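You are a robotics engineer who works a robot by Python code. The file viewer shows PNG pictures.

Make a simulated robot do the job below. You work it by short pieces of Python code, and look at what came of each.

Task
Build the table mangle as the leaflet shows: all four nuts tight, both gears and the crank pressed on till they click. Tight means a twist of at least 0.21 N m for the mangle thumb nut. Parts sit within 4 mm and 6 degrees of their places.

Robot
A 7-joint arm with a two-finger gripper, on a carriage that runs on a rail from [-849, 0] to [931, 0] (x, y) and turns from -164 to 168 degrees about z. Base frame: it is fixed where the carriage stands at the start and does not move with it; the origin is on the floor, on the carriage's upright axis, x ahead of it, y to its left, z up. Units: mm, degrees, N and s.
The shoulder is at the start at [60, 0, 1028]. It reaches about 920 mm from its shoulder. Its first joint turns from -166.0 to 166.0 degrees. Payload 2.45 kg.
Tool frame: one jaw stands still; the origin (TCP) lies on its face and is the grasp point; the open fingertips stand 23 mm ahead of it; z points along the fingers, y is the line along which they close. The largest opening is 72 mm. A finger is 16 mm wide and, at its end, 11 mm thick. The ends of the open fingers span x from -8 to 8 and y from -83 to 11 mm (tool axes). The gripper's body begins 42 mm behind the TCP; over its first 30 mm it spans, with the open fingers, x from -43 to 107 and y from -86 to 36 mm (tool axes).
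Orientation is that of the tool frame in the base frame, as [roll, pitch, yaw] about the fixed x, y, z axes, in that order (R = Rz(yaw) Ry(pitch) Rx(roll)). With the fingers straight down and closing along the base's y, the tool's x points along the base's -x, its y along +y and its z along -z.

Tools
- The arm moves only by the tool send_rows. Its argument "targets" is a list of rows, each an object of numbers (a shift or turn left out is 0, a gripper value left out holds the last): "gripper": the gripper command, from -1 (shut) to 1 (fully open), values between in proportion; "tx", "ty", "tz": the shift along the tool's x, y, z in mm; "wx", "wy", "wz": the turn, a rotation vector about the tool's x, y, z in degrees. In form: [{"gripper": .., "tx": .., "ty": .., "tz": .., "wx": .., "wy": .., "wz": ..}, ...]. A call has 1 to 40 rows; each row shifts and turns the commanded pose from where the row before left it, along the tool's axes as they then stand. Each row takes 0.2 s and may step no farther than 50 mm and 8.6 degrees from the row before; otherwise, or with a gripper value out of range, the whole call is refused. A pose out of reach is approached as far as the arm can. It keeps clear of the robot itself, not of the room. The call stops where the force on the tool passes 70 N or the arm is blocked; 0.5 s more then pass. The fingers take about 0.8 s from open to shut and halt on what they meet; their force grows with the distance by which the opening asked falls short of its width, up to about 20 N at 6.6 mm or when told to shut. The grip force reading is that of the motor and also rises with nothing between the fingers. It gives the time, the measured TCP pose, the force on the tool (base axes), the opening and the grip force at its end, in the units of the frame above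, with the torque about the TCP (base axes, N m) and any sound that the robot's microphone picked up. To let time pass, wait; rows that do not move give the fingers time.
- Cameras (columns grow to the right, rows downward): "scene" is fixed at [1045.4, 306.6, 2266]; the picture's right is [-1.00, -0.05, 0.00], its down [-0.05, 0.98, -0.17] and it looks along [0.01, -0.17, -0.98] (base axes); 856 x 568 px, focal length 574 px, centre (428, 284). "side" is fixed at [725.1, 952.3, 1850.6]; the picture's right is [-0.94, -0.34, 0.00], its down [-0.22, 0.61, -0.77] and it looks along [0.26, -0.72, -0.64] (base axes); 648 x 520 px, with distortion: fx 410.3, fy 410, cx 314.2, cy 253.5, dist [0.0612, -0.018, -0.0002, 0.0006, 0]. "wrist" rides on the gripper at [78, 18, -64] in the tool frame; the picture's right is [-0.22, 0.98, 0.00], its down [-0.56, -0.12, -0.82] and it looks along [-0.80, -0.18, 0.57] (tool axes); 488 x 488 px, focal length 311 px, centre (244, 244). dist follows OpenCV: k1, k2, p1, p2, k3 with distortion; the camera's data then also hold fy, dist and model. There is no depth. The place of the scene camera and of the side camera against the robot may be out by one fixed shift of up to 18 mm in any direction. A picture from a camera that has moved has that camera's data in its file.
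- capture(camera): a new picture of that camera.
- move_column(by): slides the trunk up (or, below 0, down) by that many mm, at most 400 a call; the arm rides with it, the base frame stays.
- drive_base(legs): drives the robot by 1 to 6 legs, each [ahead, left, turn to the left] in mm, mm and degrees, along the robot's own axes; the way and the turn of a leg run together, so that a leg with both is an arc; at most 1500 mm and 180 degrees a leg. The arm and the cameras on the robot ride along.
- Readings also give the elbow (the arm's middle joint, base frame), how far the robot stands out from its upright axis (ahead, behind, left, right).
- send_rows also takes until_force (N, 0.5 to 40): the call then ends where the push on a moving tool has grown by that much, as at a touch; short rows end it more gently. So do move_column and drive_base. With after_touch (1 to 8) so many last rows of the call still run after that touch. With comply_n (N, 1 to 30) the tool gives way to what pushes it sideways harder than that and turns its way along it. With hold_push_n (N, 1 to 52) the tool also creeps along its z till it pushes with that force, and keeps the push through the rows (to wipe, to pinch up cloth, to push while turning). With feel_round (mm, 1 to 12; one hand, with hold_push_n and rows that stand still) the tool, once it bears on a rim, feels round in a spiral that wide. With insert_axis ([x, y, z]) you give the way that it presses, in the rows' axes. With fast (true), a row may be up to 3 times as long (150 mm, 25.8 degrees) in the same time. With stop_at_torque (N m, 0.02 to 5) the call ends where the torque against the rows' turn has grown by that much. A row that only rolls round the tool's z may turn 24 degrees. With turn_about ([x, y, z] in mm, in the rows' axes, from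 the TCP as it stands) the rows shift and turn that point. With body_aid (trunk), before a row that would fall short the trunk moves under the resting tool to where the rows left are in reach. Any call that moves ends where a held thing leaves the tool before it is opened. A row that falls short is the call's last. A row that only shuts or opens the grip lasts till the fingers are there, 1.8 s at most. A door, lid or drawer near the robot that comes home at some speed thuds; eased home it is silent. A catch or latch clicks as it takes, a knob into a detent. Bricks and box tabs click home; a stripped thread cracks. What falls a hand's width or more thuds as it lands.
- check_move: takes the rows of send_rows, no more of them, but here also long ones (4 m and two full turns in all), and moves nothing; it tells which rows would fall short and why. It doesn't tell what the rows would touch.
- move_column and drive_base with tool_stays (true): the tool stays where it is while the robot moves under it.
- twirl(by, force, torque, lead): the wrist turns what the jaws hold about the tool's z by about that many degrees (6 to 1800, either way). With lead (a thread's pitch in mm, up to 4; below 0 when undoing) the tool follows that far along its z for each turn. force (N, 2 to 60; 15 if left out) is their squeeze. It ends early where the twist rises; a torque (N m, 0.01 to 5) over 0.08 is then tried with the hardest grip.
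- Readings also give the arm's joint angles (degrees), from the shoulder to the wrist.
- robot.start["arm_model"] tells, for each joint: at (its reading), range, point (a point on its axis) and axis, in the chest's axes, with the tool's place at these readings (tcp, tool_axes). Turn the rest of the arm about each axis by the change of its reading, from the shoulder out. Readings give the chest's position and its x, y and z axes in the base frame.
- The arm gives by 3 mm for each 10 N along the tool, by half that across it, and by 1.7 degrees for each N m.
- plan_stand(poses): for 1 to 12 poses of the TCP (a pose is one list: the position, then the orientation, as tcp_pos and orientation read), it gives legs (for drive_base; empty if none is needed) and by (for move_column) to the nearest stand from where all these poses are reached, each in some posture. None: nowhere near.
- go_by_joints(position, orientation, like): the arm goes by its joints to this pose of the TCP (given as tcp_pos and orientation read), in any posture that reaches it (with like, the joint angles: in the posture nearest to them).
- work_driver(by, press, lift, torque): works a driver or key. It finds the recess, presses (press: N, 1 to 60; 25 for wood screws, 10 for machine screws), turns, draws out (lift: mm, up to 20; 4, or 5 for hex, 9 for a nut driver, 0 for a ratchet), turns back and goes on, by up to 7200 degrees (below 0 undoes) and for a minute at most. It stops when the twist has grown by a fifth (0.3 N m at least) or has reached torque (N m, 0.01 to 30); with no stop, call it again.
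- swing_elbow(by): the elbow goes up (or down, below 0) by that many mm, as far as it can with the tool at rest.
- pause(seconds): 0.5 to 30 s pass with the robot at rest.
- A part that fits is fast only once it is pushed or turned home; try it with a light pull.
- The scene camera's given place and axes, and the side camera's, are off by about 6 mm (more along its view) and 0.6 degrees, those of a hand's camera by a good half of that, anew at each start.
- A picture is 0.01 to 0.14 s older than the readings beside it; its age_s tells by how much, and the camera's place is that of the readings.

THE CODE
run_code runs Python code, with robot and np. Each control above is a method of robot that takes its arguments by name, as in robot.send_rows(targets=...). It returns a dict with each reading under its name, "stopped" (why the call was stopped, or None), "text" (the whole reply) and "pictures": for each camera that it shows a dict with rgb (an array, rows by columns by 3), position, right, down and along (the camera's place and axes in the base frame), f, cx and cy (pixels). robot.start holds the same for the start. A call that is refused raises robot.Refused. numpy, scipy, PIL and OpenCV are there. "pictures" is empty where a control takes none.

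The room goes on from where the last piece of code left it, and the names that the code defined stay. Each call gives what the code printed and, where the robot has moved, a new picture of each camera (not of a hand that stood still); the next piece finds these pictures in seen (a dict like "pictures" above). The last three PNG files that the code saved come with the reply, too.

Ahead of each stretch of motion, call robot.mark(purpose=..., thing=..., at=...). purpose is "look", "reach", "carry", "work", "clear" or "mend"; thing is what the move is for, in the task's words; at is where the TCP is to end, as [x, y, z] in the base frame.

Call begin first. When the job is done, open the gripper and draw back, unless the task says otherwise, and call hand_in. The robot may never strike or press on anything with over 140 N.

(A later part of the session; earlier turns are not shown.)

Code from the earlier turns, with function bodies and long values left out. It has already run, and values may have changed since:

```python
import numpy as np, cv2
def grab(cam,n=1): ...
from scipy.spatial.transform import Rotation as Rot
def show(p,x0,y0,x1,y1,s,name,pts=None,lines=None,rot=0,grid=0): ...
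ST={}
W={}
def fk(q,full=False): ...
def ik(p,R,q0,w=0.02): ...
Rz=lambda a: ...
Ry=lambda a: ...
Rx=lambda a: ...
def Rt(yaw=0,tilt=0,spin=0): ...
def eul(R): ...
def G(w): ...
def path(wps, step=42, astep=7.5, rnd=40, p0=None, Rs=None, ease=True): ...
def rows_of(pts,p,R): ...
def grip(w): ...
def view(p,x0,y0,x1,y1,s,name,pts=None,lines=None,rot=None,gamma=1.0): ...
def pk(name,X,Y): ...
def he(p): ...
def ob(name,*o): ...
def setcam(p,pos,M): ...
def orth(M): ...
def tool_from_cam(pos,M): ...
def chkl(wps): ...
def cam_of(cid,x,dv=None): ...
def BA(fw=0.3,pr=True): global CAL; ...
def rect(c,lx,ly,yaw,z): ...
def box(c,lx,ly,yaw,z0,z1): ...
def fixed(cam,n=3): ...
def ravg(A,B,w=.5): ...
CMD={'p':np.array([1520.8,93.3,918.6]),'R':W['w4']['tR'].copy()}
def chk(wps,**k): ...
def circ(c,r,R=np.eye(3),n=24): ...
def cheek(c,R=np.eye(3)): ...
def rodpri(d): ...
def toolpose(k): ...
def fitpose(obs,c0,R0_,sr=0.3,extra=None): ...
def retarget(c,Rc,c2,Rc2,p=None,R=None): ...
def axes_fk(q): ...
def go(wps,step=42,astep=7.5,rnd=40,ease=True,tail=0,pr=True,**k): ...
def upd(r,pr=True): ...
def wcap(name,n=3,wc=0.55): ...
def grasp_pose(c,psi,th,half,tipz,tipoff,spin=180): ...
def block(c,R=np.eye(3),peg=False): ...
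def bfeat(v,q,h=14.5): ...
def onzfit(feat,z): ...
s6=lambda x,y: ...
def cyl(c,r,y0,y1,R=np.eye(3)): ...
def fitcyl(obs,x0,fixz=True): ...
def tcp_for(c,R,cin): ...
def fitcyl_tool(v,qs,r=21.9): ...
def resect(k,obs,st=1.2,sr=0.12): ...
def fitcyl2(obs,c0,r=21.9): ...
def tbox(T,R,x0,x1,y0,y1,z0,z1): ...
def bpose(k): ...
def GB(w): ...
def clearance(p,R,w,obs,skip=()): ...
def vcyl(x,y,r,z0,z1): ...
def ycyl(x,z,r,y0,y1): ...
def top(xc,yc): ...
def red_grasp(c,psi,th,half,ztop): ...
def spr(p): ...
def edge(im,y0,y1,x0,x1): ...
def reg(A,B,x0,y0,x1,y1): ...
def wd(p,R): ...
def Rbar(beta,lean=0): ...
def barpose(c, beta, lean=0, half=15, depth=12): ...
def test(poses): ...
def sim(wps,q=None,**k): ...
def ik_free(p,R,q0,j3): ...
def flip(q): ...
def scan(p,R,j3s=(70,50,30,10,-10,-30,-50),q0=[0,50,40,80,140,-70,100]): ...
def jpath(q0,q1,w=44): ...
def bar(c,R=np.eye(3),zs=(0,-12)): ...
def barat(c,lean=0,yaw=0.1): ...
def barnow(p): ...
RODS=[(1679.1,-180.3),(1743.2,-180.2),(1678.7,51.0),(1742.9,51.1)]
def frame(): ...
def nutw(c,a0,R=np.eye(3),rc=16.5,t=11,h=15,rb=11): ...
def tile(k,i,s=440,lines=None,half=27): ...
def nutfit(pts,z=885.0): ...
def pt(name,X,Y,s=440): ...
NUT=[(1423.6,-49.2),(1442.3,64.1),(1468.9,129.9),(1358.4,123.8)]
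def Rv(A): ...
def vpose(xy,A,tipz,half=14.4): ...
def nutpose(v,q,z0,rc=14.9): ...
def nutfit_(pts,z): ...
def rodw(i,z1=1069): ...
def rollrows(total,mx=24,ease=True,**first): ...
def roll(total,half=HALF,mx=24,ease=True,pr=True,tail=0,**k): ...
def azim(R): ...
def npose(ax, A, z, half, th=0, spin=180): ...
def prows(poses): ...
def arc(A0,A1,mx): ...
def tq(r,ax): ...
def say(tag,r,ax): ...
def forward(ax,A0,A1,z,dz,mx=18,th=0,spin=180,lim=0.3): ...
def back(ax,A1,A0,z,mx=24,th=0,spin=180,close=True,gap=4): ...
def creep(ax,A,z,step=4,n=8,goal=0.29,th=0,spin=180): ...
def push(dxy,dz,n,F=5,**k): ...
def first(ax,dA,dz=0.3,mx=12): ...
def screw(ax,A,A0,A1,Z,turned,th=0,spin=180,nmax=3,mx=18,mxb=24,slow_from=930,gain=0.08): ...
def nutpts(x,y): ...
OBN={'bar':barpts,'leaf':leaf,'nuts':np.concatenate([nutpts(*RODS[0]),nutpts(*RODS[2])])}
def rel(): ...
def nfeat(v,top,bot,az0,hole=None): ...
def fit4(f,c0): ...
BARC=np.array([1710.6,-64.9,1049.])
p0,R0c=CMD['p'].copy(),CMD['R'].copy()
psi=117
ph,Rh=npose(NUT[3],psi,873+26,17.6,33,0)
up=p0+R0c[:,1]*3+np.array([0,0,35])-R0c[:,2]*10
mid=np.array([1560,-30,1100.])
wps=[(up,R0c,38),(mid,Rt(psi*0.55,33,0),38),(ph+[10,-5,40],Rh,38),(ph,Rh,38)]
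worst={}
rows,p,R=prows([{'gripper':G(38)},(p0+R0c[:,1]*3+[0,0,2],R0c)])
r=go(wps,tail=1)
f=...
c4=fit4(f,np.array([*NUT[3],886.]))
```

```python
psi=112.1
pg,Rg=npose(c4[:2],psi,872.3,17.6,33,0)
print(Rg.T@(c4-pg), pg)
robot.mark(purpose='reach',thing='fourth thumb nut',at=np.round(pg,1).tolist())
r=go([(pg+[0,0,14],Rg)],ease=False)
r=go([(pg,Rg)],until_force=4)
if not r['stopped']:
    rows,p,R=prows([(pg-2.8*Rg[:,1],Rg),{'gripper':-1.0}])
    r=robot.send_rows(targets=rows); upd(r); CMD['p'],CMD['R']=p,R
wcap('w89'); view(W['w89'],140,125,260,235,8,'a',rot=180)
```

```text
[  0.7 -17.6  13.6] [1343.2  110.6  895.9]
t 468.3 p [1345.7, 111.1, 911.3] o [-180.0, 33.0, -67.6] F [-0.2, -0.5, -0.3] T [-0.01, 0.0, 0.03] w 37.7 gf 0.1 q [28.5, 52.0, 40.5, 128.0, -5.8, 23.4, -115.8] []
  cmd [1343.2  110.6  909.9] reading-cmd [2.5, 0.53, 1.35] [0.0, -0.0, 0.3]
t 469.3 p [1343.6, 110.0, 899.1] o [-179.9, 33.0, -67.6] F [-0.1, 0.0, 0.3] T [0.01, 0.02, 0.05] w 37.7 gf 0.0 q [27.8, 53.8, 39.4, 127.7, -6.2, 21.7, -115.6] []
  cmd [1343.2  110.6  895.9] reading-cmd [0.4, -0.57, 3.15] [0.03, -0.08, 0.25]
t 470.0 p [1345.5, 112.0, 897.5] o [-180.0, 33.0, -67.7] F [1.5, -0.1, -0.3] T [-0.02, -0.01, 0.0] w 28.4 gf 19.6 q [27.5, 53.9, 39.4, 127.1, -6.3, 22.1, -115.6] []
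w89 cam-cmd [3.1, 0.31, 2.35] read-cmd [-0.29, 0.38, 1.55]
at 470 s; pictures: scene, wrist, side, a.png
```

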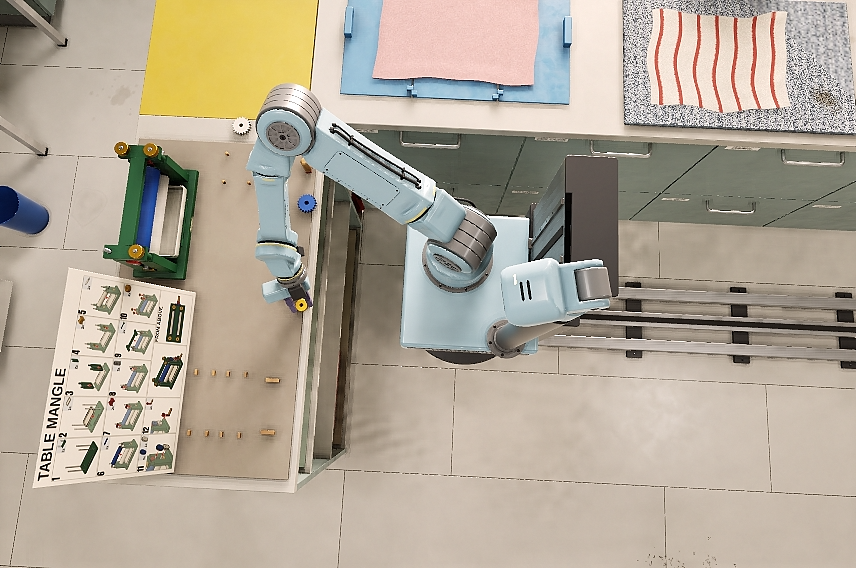

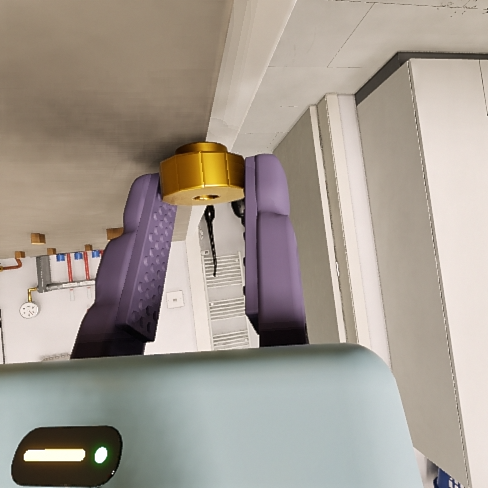

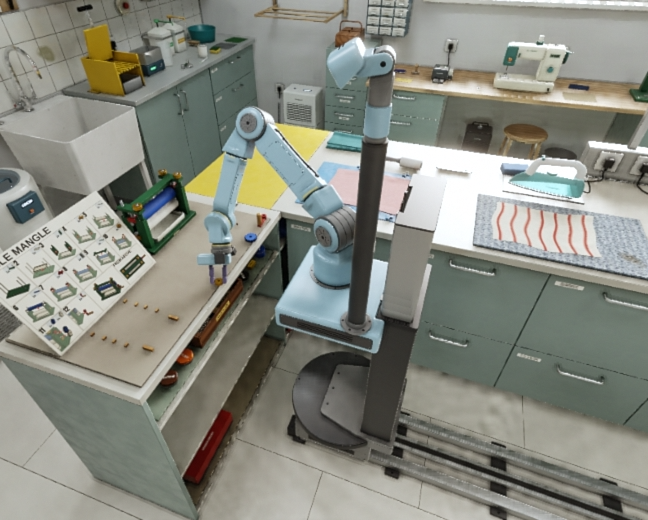

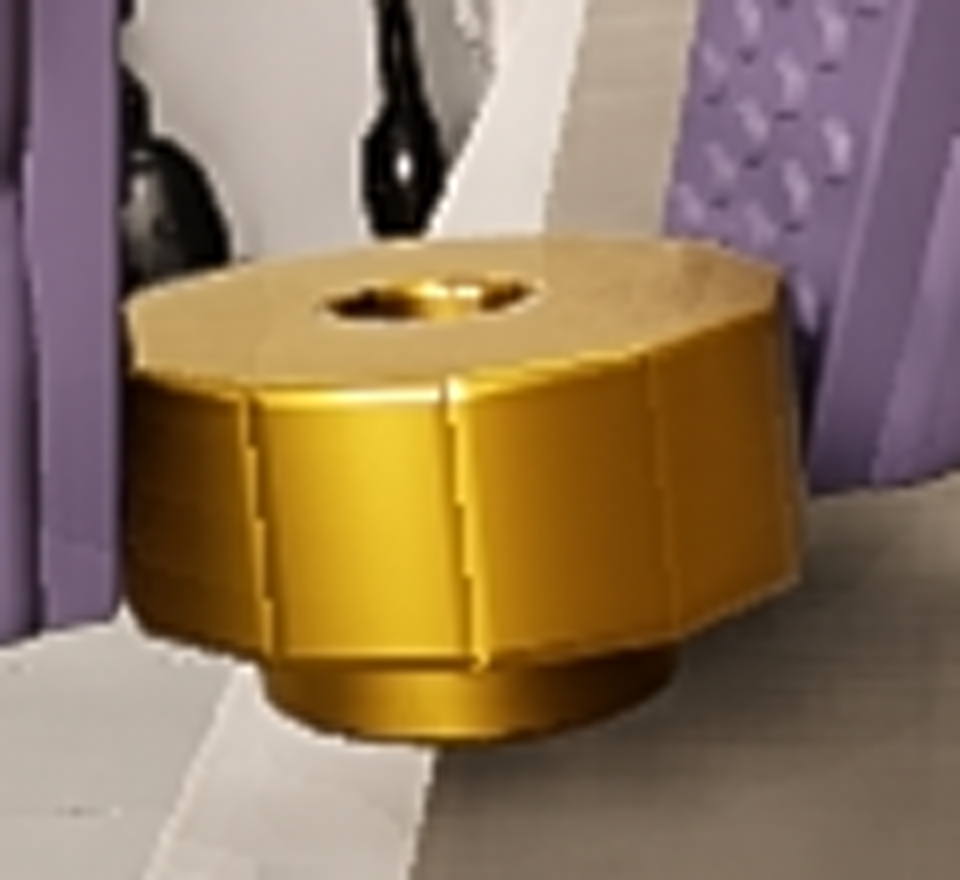

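```python
f=nfeat('a',[(122,305),(135,372),(245,395),(452,388),(650,358),(768,312)],[None,(145,632),(272,660),(478,660),(675,635),(790,585)],187,hole=(430,298))
c=fit4(f,np.array([1356.9,123.5,884.2])); w=W['w89']
nin4=w['tR'].T@(c-w['tp']); print(c,nin4)
A4=70
Rr=Rt(A4,33,0); pr_=np.array([*RODS[3],1093.])-Rr@nin4
print(pr_,wd(pr_,Rr))
pg=CMD['p'].copy(); Rg=CMD['R'].copy()
wps=[(pg+[5,0,70],Rg),(np.array([1540,55,1105.]),Rt(90,33,0)),(pr_+[-50,0,10],Rr),(pr_,Rr)]
Q=sim(wps); print(np.round(Q[::2]).astype(int)); print(np.round(Q[-1]).astype(int))
worst={}
for pp,RR,w_ in path(wps,p0=CMD['p'],Rs=CMD['R'])[0]:
    for k,v in clearance(pp,RR,29,OBN).items():
        if k not in worst or v[1]<worst[k][1]: worst[k]=v
print(worst); chk(wps)
```

```text
res [3.3, -2.8, 1.2, 0.9, -1.0, 0.7, -1.1, 0.9, -1.2, -0.7, 0.2, 0.3, -0.0, -1.4, 0.5, 0.1, 0.5, -0.4, 0.1, -0.2, -0.1, 0.4, -0.8, -0.2] rot [-0.5  0.8  1. ]
[1356.3  125.6  884.1] [ -0.7 -14.5  15.6]
[1726.2   47.6 1105.7] 722.0
[[  28   51   41  128   -6   24 -115    0]
 [  32   44   46  124   -5   36 -116    0]
 [  33   41   45  113   -5   47 -115    0]
 [  32   41   43  100   -7   57 -112    0]
 [  27   44   39   85   -9   64 -106    0]
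 [  20   50   33   68  -11   68  -96    0]
 [  13   61   29   43  -16   81  -95    0]]
[ 11  64  28  35 -18  85 -97   0]
{'bar': ('fix', 33.1), 'leaf': ('fix', 41.4), 'nuts': ('fix', 19.5)}
14 every row is in reach
at 470 s; pictures: scene, wrist, side
```

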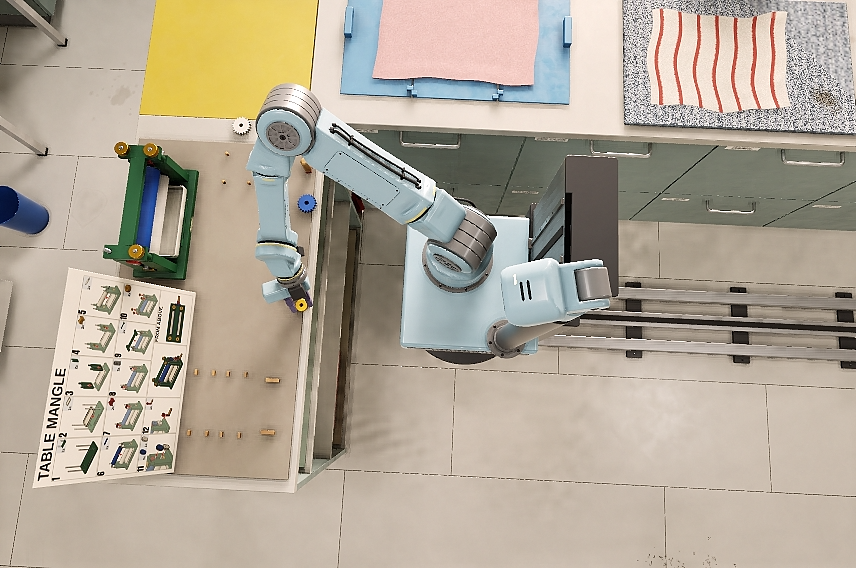

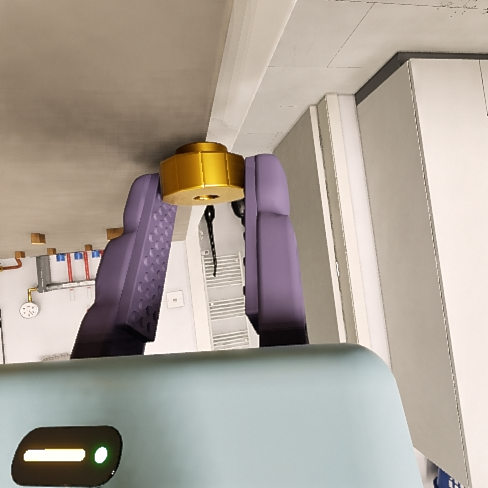

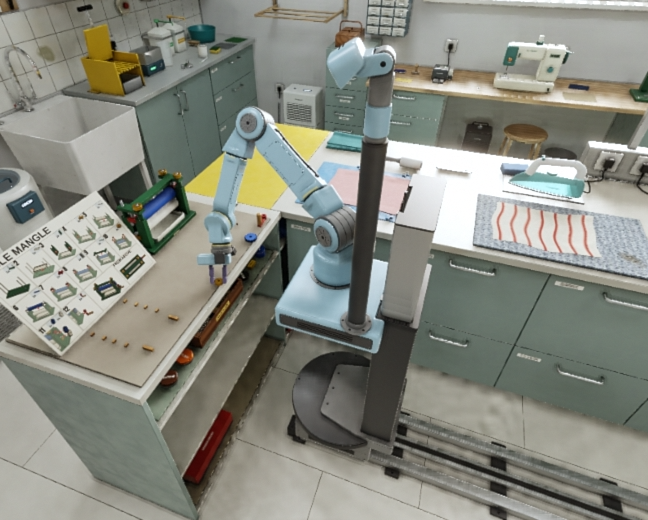

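```python
f=nfeat('a',[None,(135,372),(245,395),(452,388),(650,358),(768,312)],[None,(145,632),(272,660),(478,660),(675,635),(790,585)],187,hole=(430,298))
c=fit4(f,np.array([1356.9,123.5,884.2])); nin4=w['tR'].T@(c-w['tp']); print(nin4)
pr_=np.array([*RODS[3],1092.])-Rr@nin4
wps=[(pg+[5,0,70],Rg),(np.array([1540,55,1105.]),Rt(90,33,0)),(pr_+[-50,0,12],Rr),(pr_,Rr)]
robot.mark(purpose='carry',thing='fourth thumb nut',at=np.round(pr_,1).tolist())
r=go(wps,tail=2)
wcap('w90'); view(W['w90'],60,0,330,230,4,'a',rot=180,lines=rodw(3))
```

```text
res [1.8, 0.6, -0.4, 0.1, -0.8, 0.7, -1.0, -1.2, 0.2, 0.3, -0.1, -1.7, 0.5, 0.2, 0.3, -0.6, 0.2, -0.1, -0.1, 0.3, -0.1, -0.4] rot [0.3 0.6 0.9]
[ -0.2 -14.   15.1]
t 473.3 p [1728.5, 49.5, 1108.9] o [-179.9, 33.0, -109.6] F [-0.8, 0.5, -0.6] T [0.0, 0.02, 0.01] w 27.9 gf 19.6 q [9.7, 65.2, 27.3, 31.7, -19.1, 87.8, -97.6] ['mean force: [0.54, 0.08, -0.42]']
  cmd [1726.8   48.  1104.6] reading-cmd [1.65, 1.46, 4.31] [-0.03, -0.08, 0.35]
w90 cam-cmd [2.34, 1.81, 3.3] read-cmd [1.65, 1.46, 4.31]
at 473 s; pictures: scene, wrist, side, a.png
```

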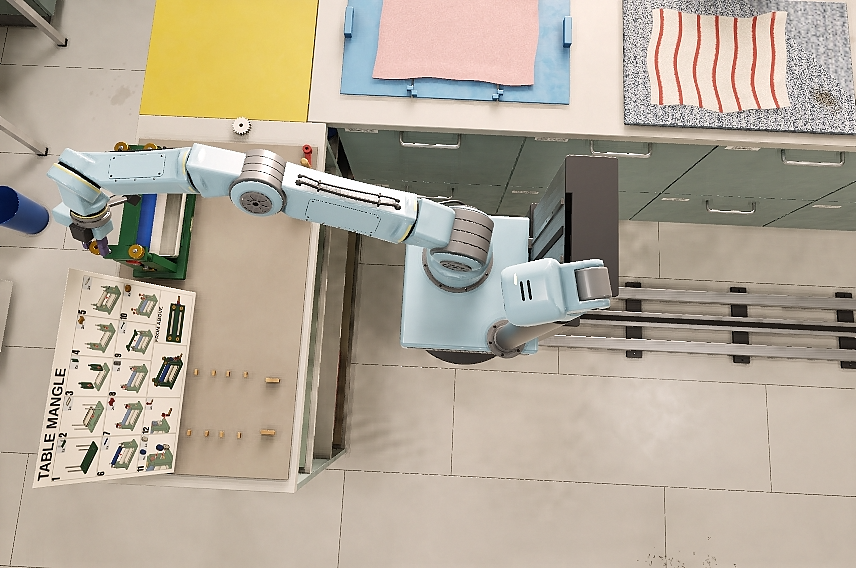

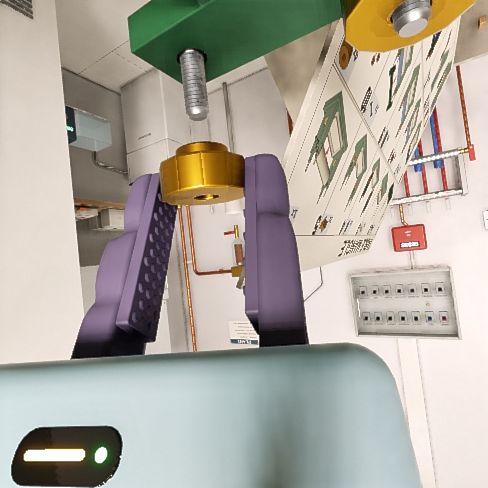

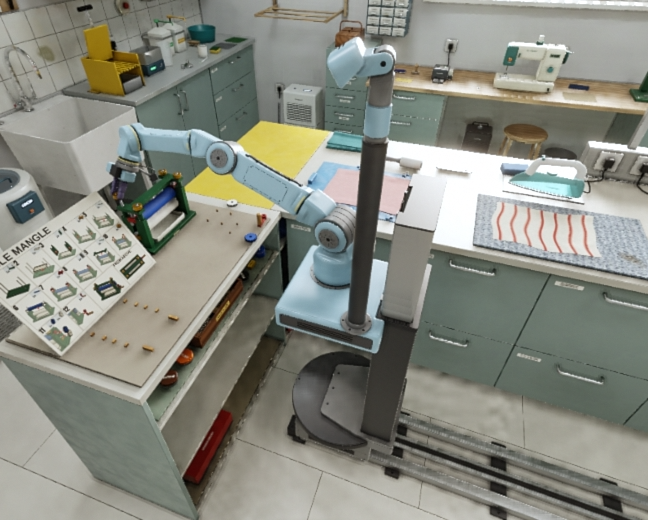

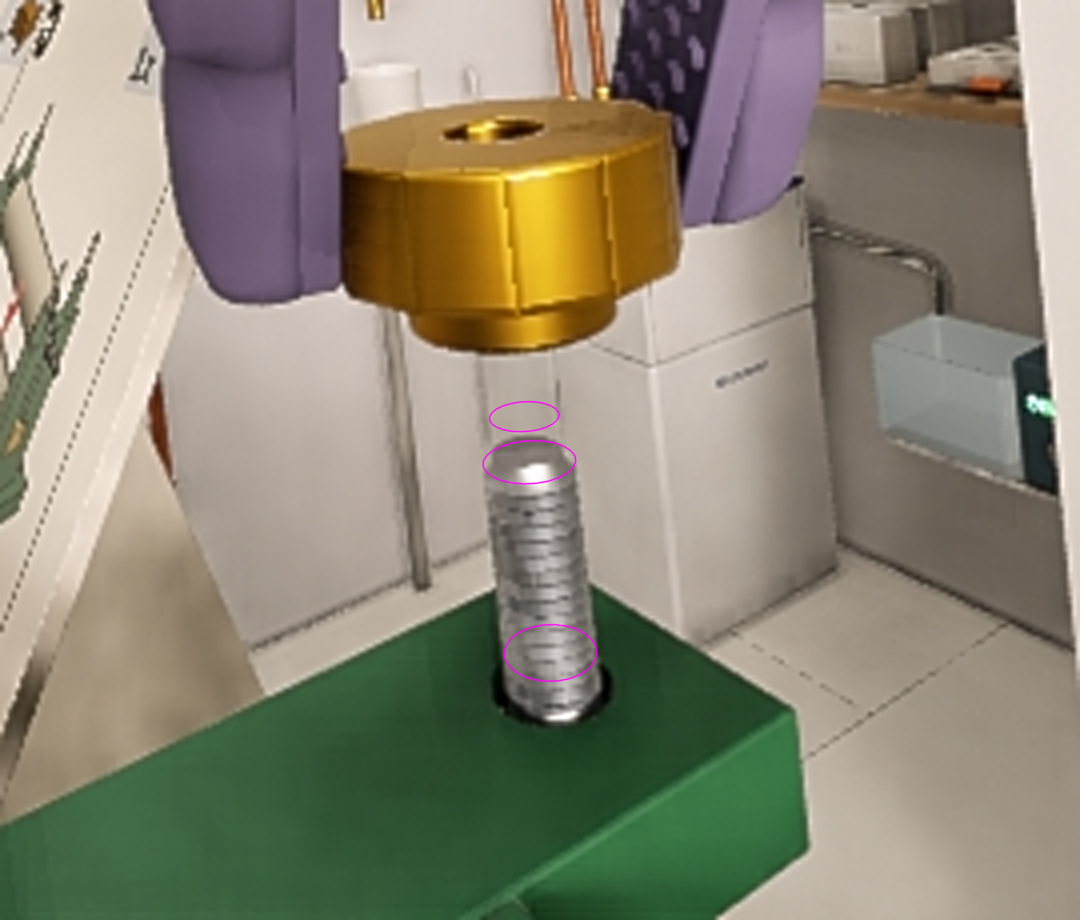

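```python
print(BARC)
CMD['p']=0.5*(ST['p']+W['w90']['cp']); CMD['R']=ravg(ST['R'],W['w90']['cR'])
wcap('w90')
view(W['w90'],110,0,488,135,3,'a',rot=180,lines=rodw(3)+rodw(2)+bar(BARC),gamma=0.7)
view(W['w90'],110,0,260,135,7,'b',rot=180,gamma=0.7)
view(W['w90'],320,0,470,70,7,'c',rot=180,gamma=0.8)
```

```text
[1710.6  -64.9 1049. ]
w90 cam-cmd [0.35, 0.17, -0.51] read-cmd [-0.35, -0.17, 0.51]
at 473 s; pictures: a.png, b.png, c.png
```

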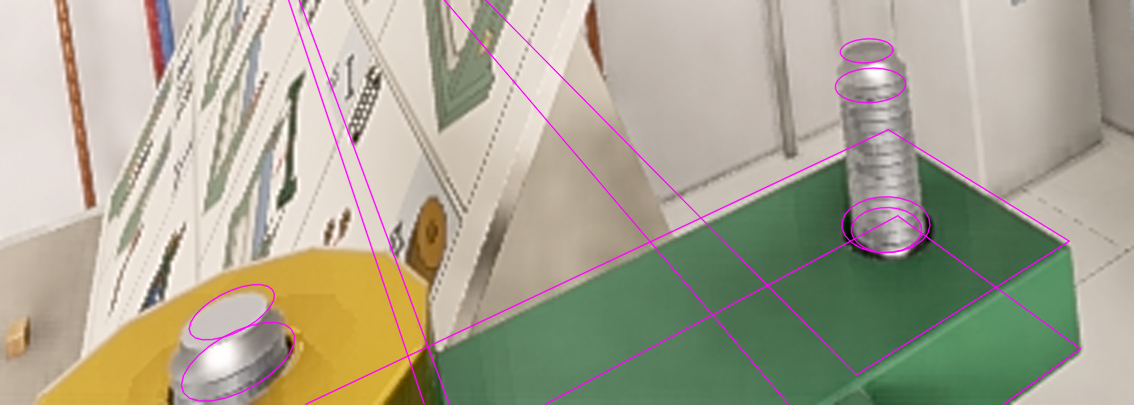

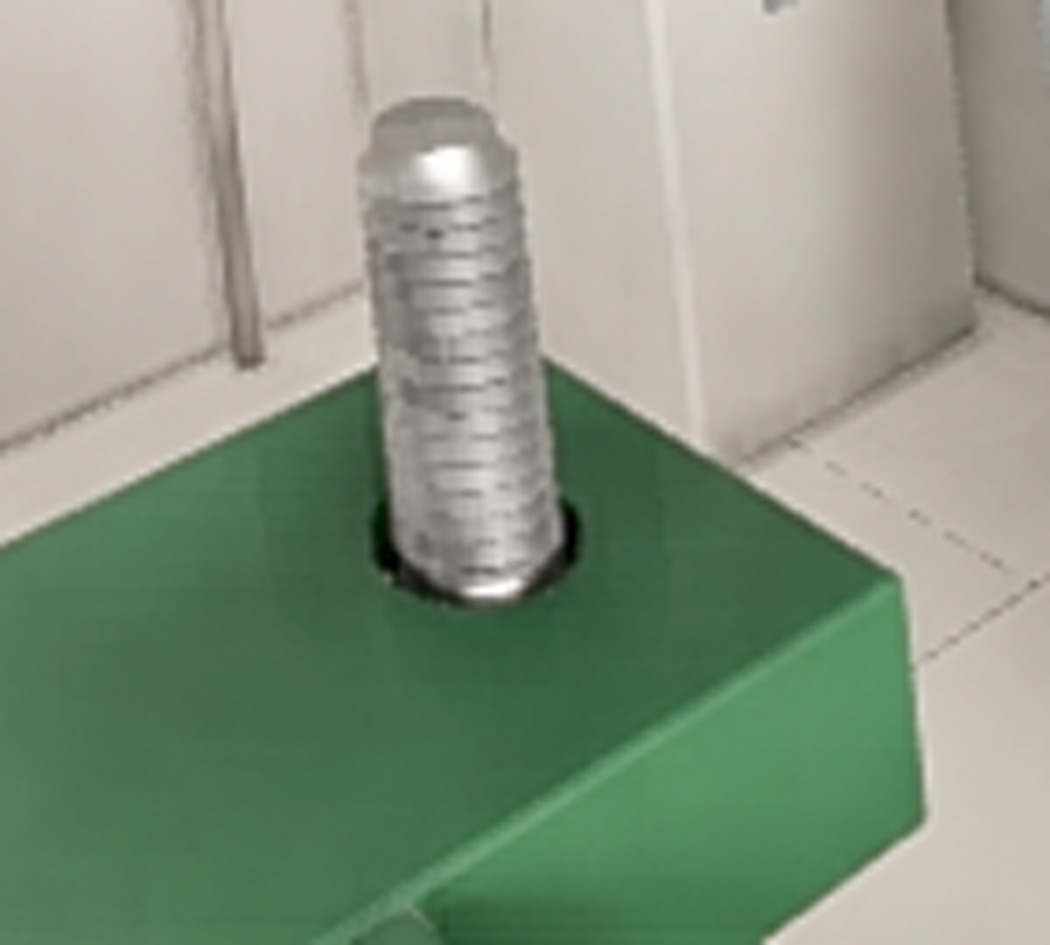

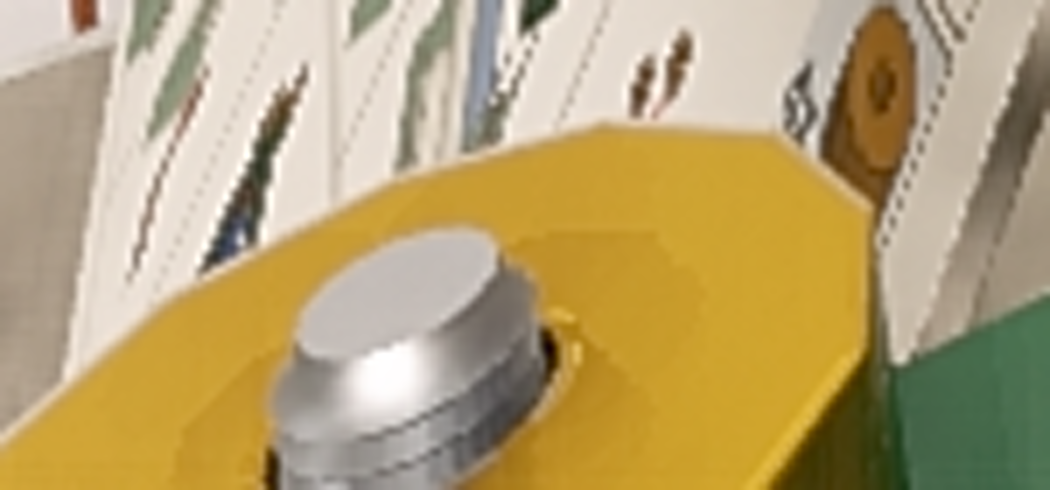

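```python
f=[(pk('b',432,123),(32,115.6,20.3)),(pk('b',476,537),(32,115.6,0)),(pk('b',897,578),(45,100.6,0)),(pk('b',927,815),(45,100.6,-12)),(pk('c',400,297),(-32,115.6,20.3))]
cb,Rb=fitpose(f,np.array(BARC),np.eye(3),sr=0.5)
tip=cb+Rb@[32,115.6,20.3]; w=W['w90']
nc=w['tp']+w['tR']@nin4
print(cb,tip,nc, nc+w['tR']@(Rt(0,33,0).T@[0,0,-15]))
```

```text
res px [0.6, -0.4, 0.7, 0.7, -0.9, 0.5, -0.2, -1.6, -0.1, 0.0]
[1710.8  -65.6 1048.1] [1742.2   50.1 1069.2] [1744.9   52.8 1095.9] [1744.9   52.8 1080.9]
at 473 s; pictures: none, as the robot has not moved
```

```python
d=tip-nc
p1=CMD['p']+[d[0],d[1],-8]; R1=CMD['R'].copy()
robot.mark(purpose='carry',thing='fourth thumb nut',at=np.round(p1+[0,0,-19],1).tolist())
r=go([(p1,R1)],tail=1)
wcap('w91'); w=W['w91']; nc=w['tp']+w['tR']@nin4; print(nc)
view(w,120,20,280,220,5,'a',rot=180,gamma=0.8,lines=[[nc+[0,0,5],nc-[0,0,55]]]+[circ(nc-[0,0,z],4) for z in (nc[2]-1067,nc[2]-1048)])
view(w,320,0,488,120,5,'c',rot=180,gamma=0.8)
```

```text
t 474.0 p [1725.6, 47.5, 1099.8] o [-180.0, 33.0, -109.7] F [0.0, 1.1, -0.3] T [-0.01, -0.03, 0.01] w 27.9 gf 20.4 q [10.8, 64.5, 27.8, 35.3, -18.1, 84.7, -97.1] []
  cmd [1726.1   46.9 1100.4] reading-cmd [-0.54, 0.58, -0.59] [-0.01, 0.15, 0.02]
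w91 cam-cmd [-0.12, -0.54, -1.97] read-cmd [-0.54, 0.58, -0.59]
[1742.    50.1 1087.3]
at 474 s; pictures: scene, wrist, side, a.png, c.png
```

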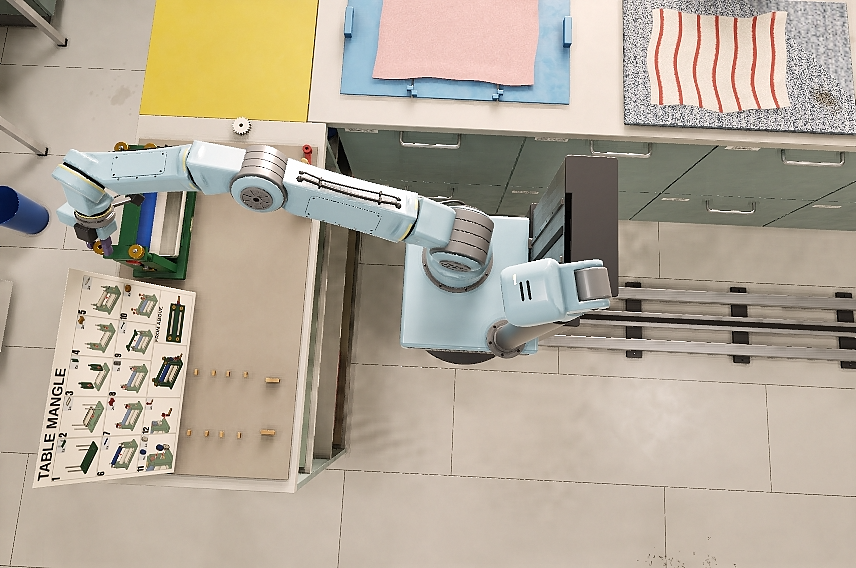

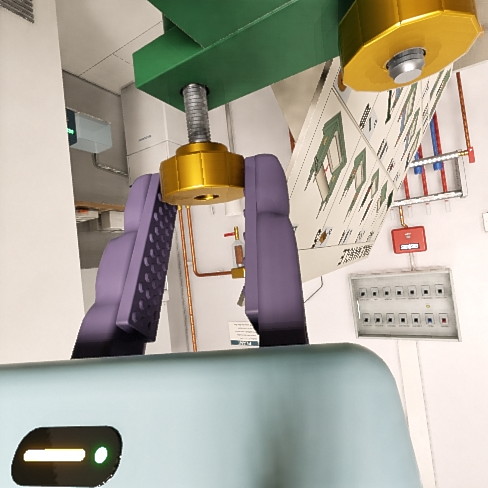

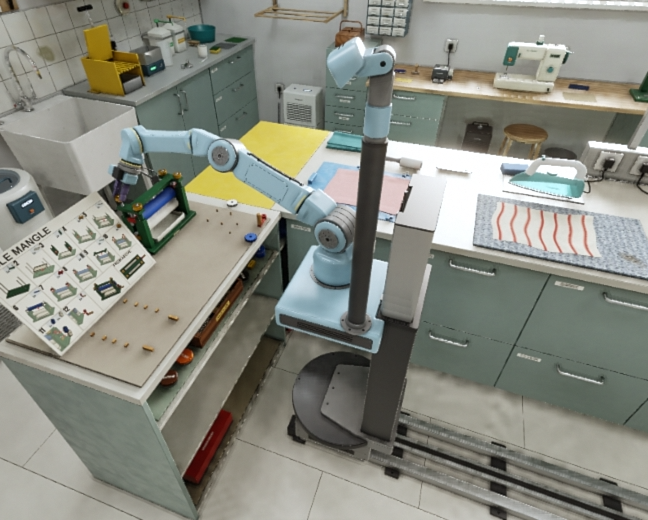

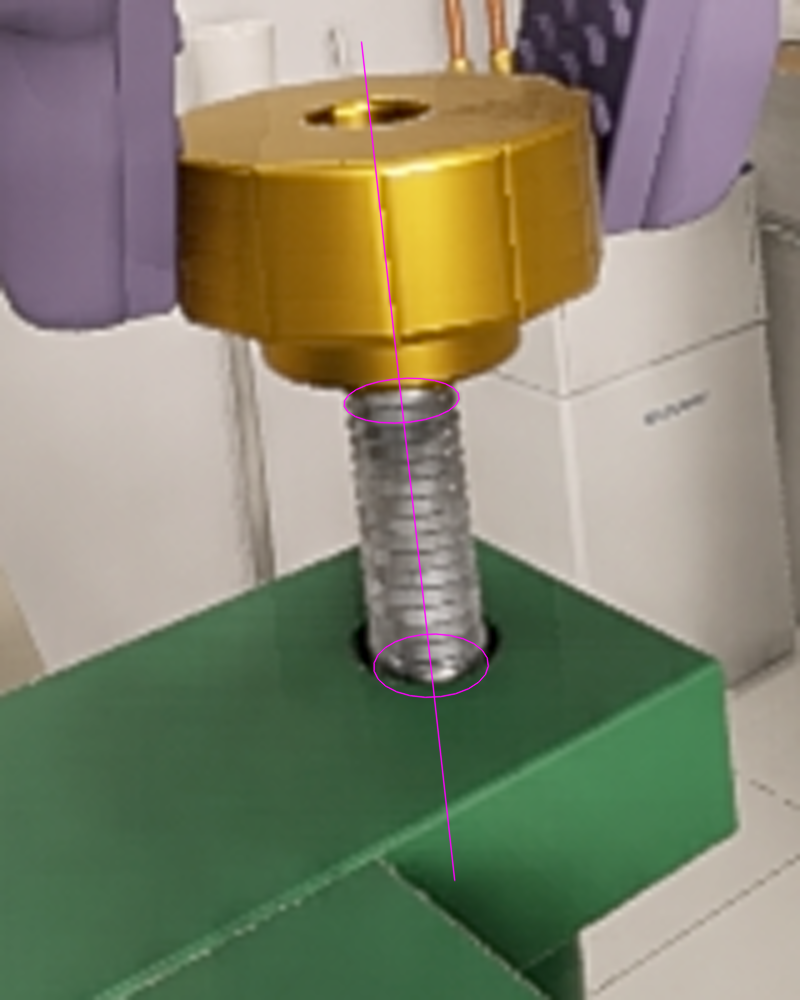

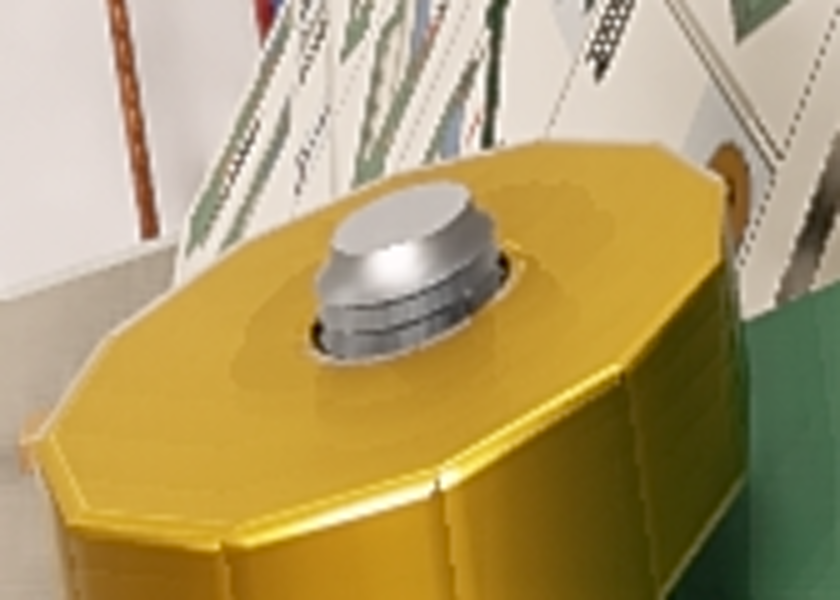

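```python
f=[(pk('a',426,640),(32,115.6,0)),(pk('a',719,661),(45,100.6,0)),(pk('a',738,828),(45,100.6,-12)),(pk('c',401,221),(-32,115.6,20.3))]
cb,Rb=fitpose(f,np.array(BARC),np.eye(3),sr=0.5); tip=cb+Rb@[32,115.6,20.3]; print(tip,nc)
d=np.clip((tip-nc)[:2]*0.7,-0.8,0.8)
p1=CMD['p']+[d[0],d[1],-2]
robot.mark(purpose='carry',thing='fourth thumb nut',at=np.round(p1+[0,0,-17],1).tolist())
r=go([(p1,R1),(p1+[0,0,-20],R1)],until_force=6,step=4,ease=False,rnd=0)
wcap('w92'); w=W['w92']; nc=w['tp']+w['tR']@nin4; print(nc)
view(w,120,90,280,230,6,'a',rot=180,gamma=0.8)
```

```text
res px [0.7, 0.0, -0.2, 0.6, -0.1, -1.0, -0.1, 0.0]
[1741.6   50.3 1070.1] [1742.    50.1 1087.3]
t 475.2 p [1725.1, 46.4, 1098.7] o [-179.9, 33.0, -109.6] F [0.1, -0.2, -0.7] T [0.02, 0.0, 0.0] w 26.8 gf 19.6 q [11.0, 64.2, 27.9, 36.3, -17.7, 84.0, -97.0] ["stopped in row 3: the force on the tool changed by as much as was asked; the commanded pose now lies on the row's line, as far along as the tool got"]
  cmd [1726.    47.  1098.6] reading-cmd [-0.89, -0.58, 0.05] [-0.04, 0.07, 0.07]
w92 cam-cmd [-0.88, 0.4, -1.1] read-cmd [-0.89, -0.58, 0.05]
[1741.7   50.1 1085.9]
at 475 s; pictures: scene, wrist, side, a.png
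```

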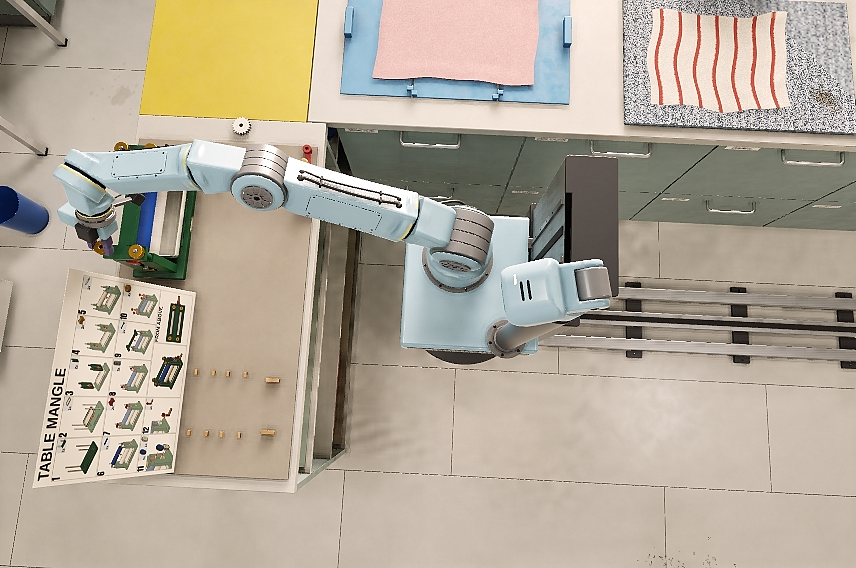

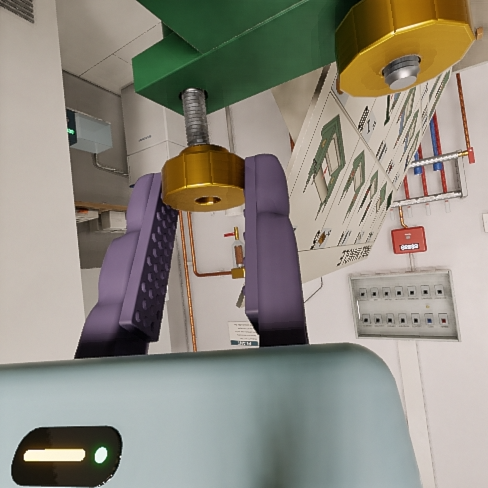

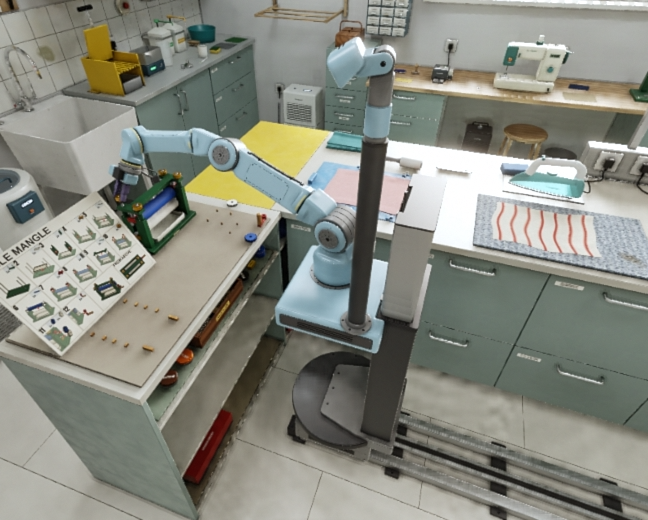

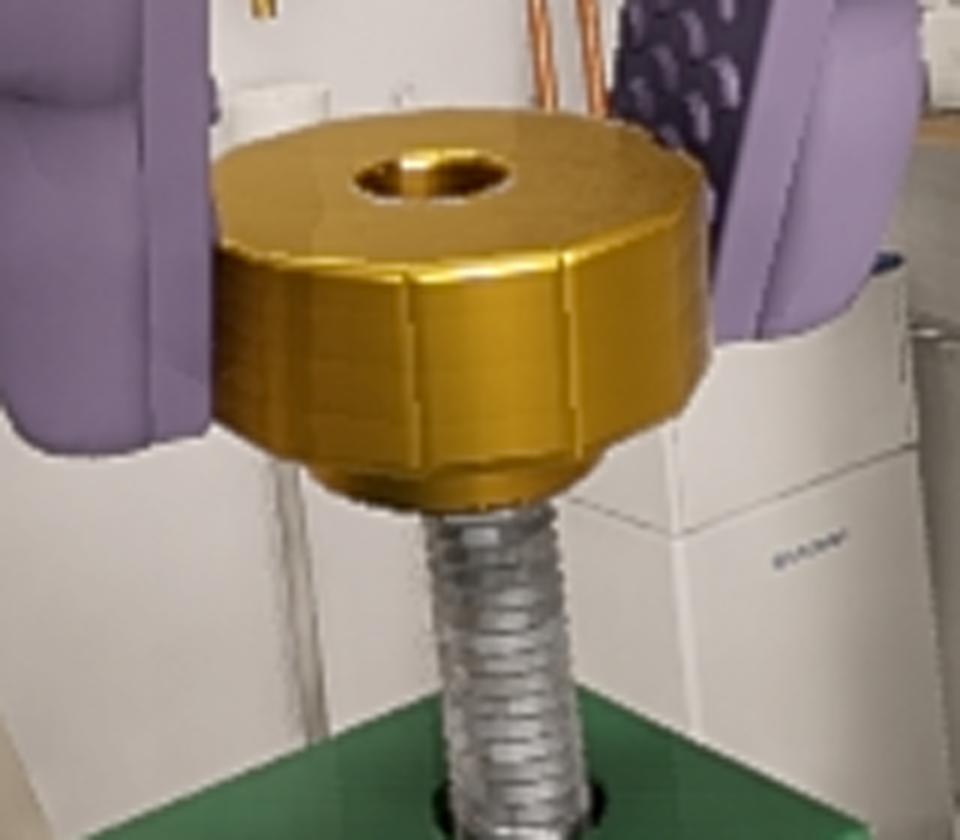

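```python
w['rgb']=grab('wrist',4)['rgb']
view(w,145,125,255,220,10,'a',rot=180,gamma=0.75)
view(w,120,30,250,150,7,'b',rot=180,gamma=0.7)
view(w,320,0,488,120,6,'c',rot=180,gamma=0.8)
```

```text
at 475 s; pictures: a.png, b.png, c.png
```

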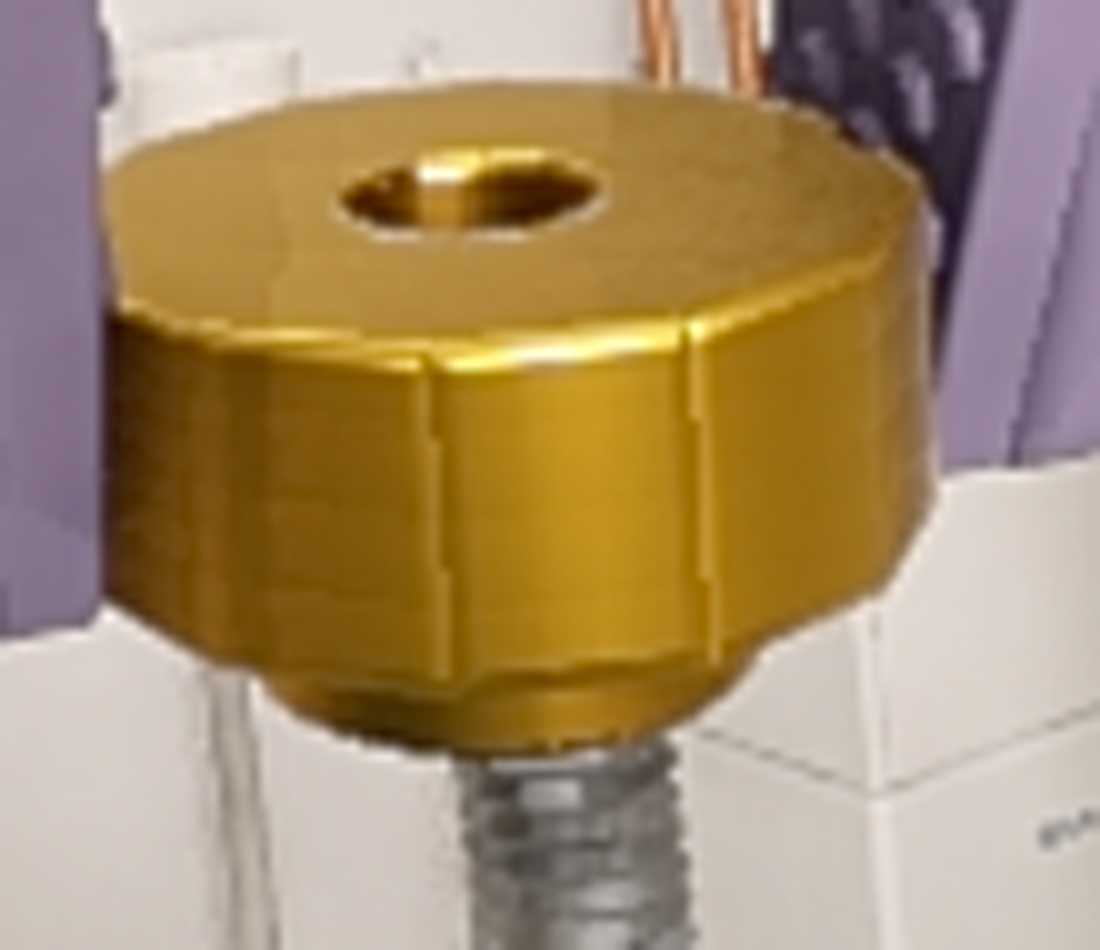

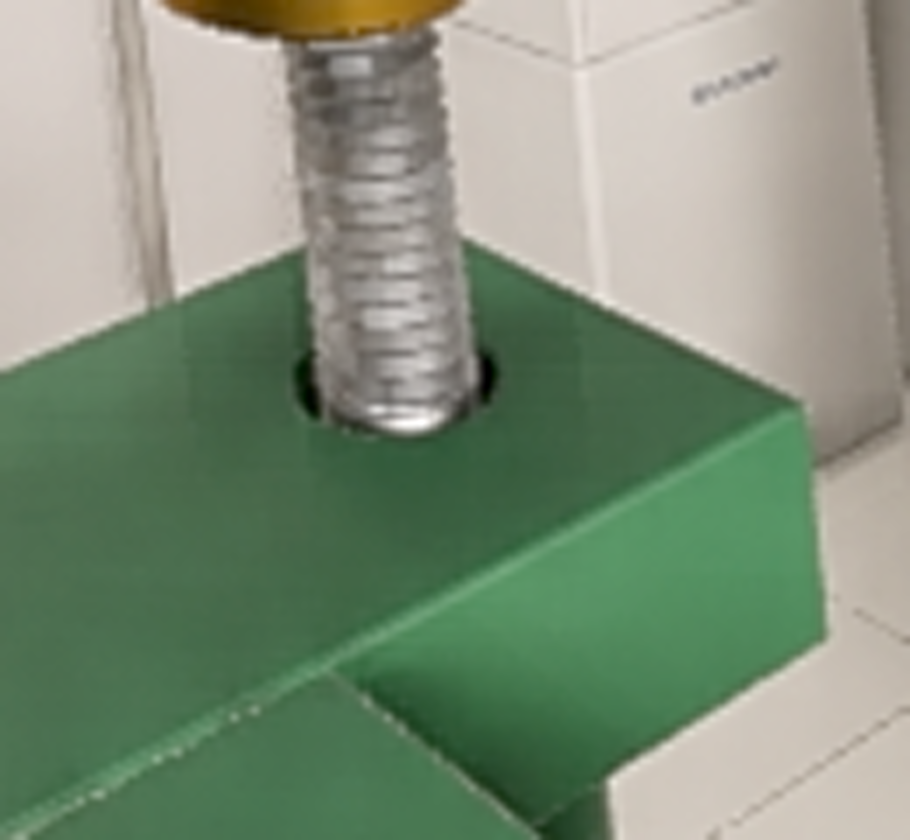

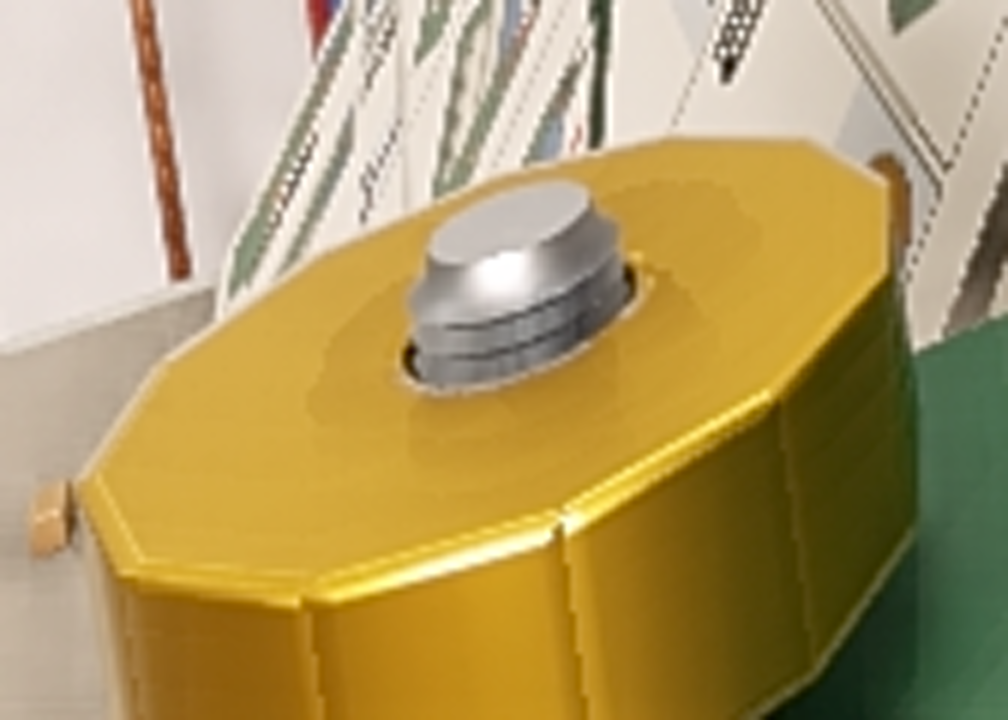

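```python
f=nfeat('a',[(205,337),(428,364),(688,335),(880,264),(927,187)],[(222,665),(448,690),(718,665),(893,585),None],187-42.1+60-9,hole=(470,192))
cn,Rn=fitpose(f,nc,np.eye(3),sr=20)
print(cn,Rn[:,2],np.round(np.degrees(Rot.from_matrix(Rn).as_rotvec()),1))
fb=[(pk('b',396,378),(32,115.6,0)),(pk('b',801,405),(45,100.6,0)),(pk('b',828,637),(45,100.6,-12)),(pk('c',511,222),(-32,115.6,20.3))]
cb,Rb=fitpose(fb,np.array(BARC),np.eye(3),sr=0.5); tip=cb+Rb@[32,115.6,20.3]; print('tip',tip,'nut bottom',cn-15*Rn[:,2])
print('in hand',w['tR'].T@(cn-w['tp']),w['tR'].T@Rn[:,2], 'was',nin4,Rt(0,33,0).T@[0,0,1])
view(w,145,110,255,220,9,'d',rot=180,gamma=0.75,lines=nutw(cn,187-42.1+60-9,Rn,rc=15,rb=9)+[circ(tip,3),circ(tip-[0,0,1.5],4)])
```

```text
res px [0.7, 0.0, -0.6, 0.1, -0.4, 0.4, -1.0, -0.9, -0.1, 0.3, 0.9, -0.6, 0.8, 0.0, 0.5, -0.5, 0.0, 0.5, -0.8, 0.1]
[1741.2   49.8 1087.2] [-0.1 -0.1  1. ] [ 8.  -3.4  0.9]
res px [0.8, 0.1, -0.3, 0.6, -0.0, -1.0, -0.1, -0.0]
tip [1742.5   50.9 1069.5] nut bottom [1742.1   51.9 1072.4]
in hand [ -0.6 -13.7  13.8] [-0.4  0.  -0.9] was [ -0.2 -14.   15.1] [-0.5  0.  -0.8]
at 475 s; pictures: d.png
```

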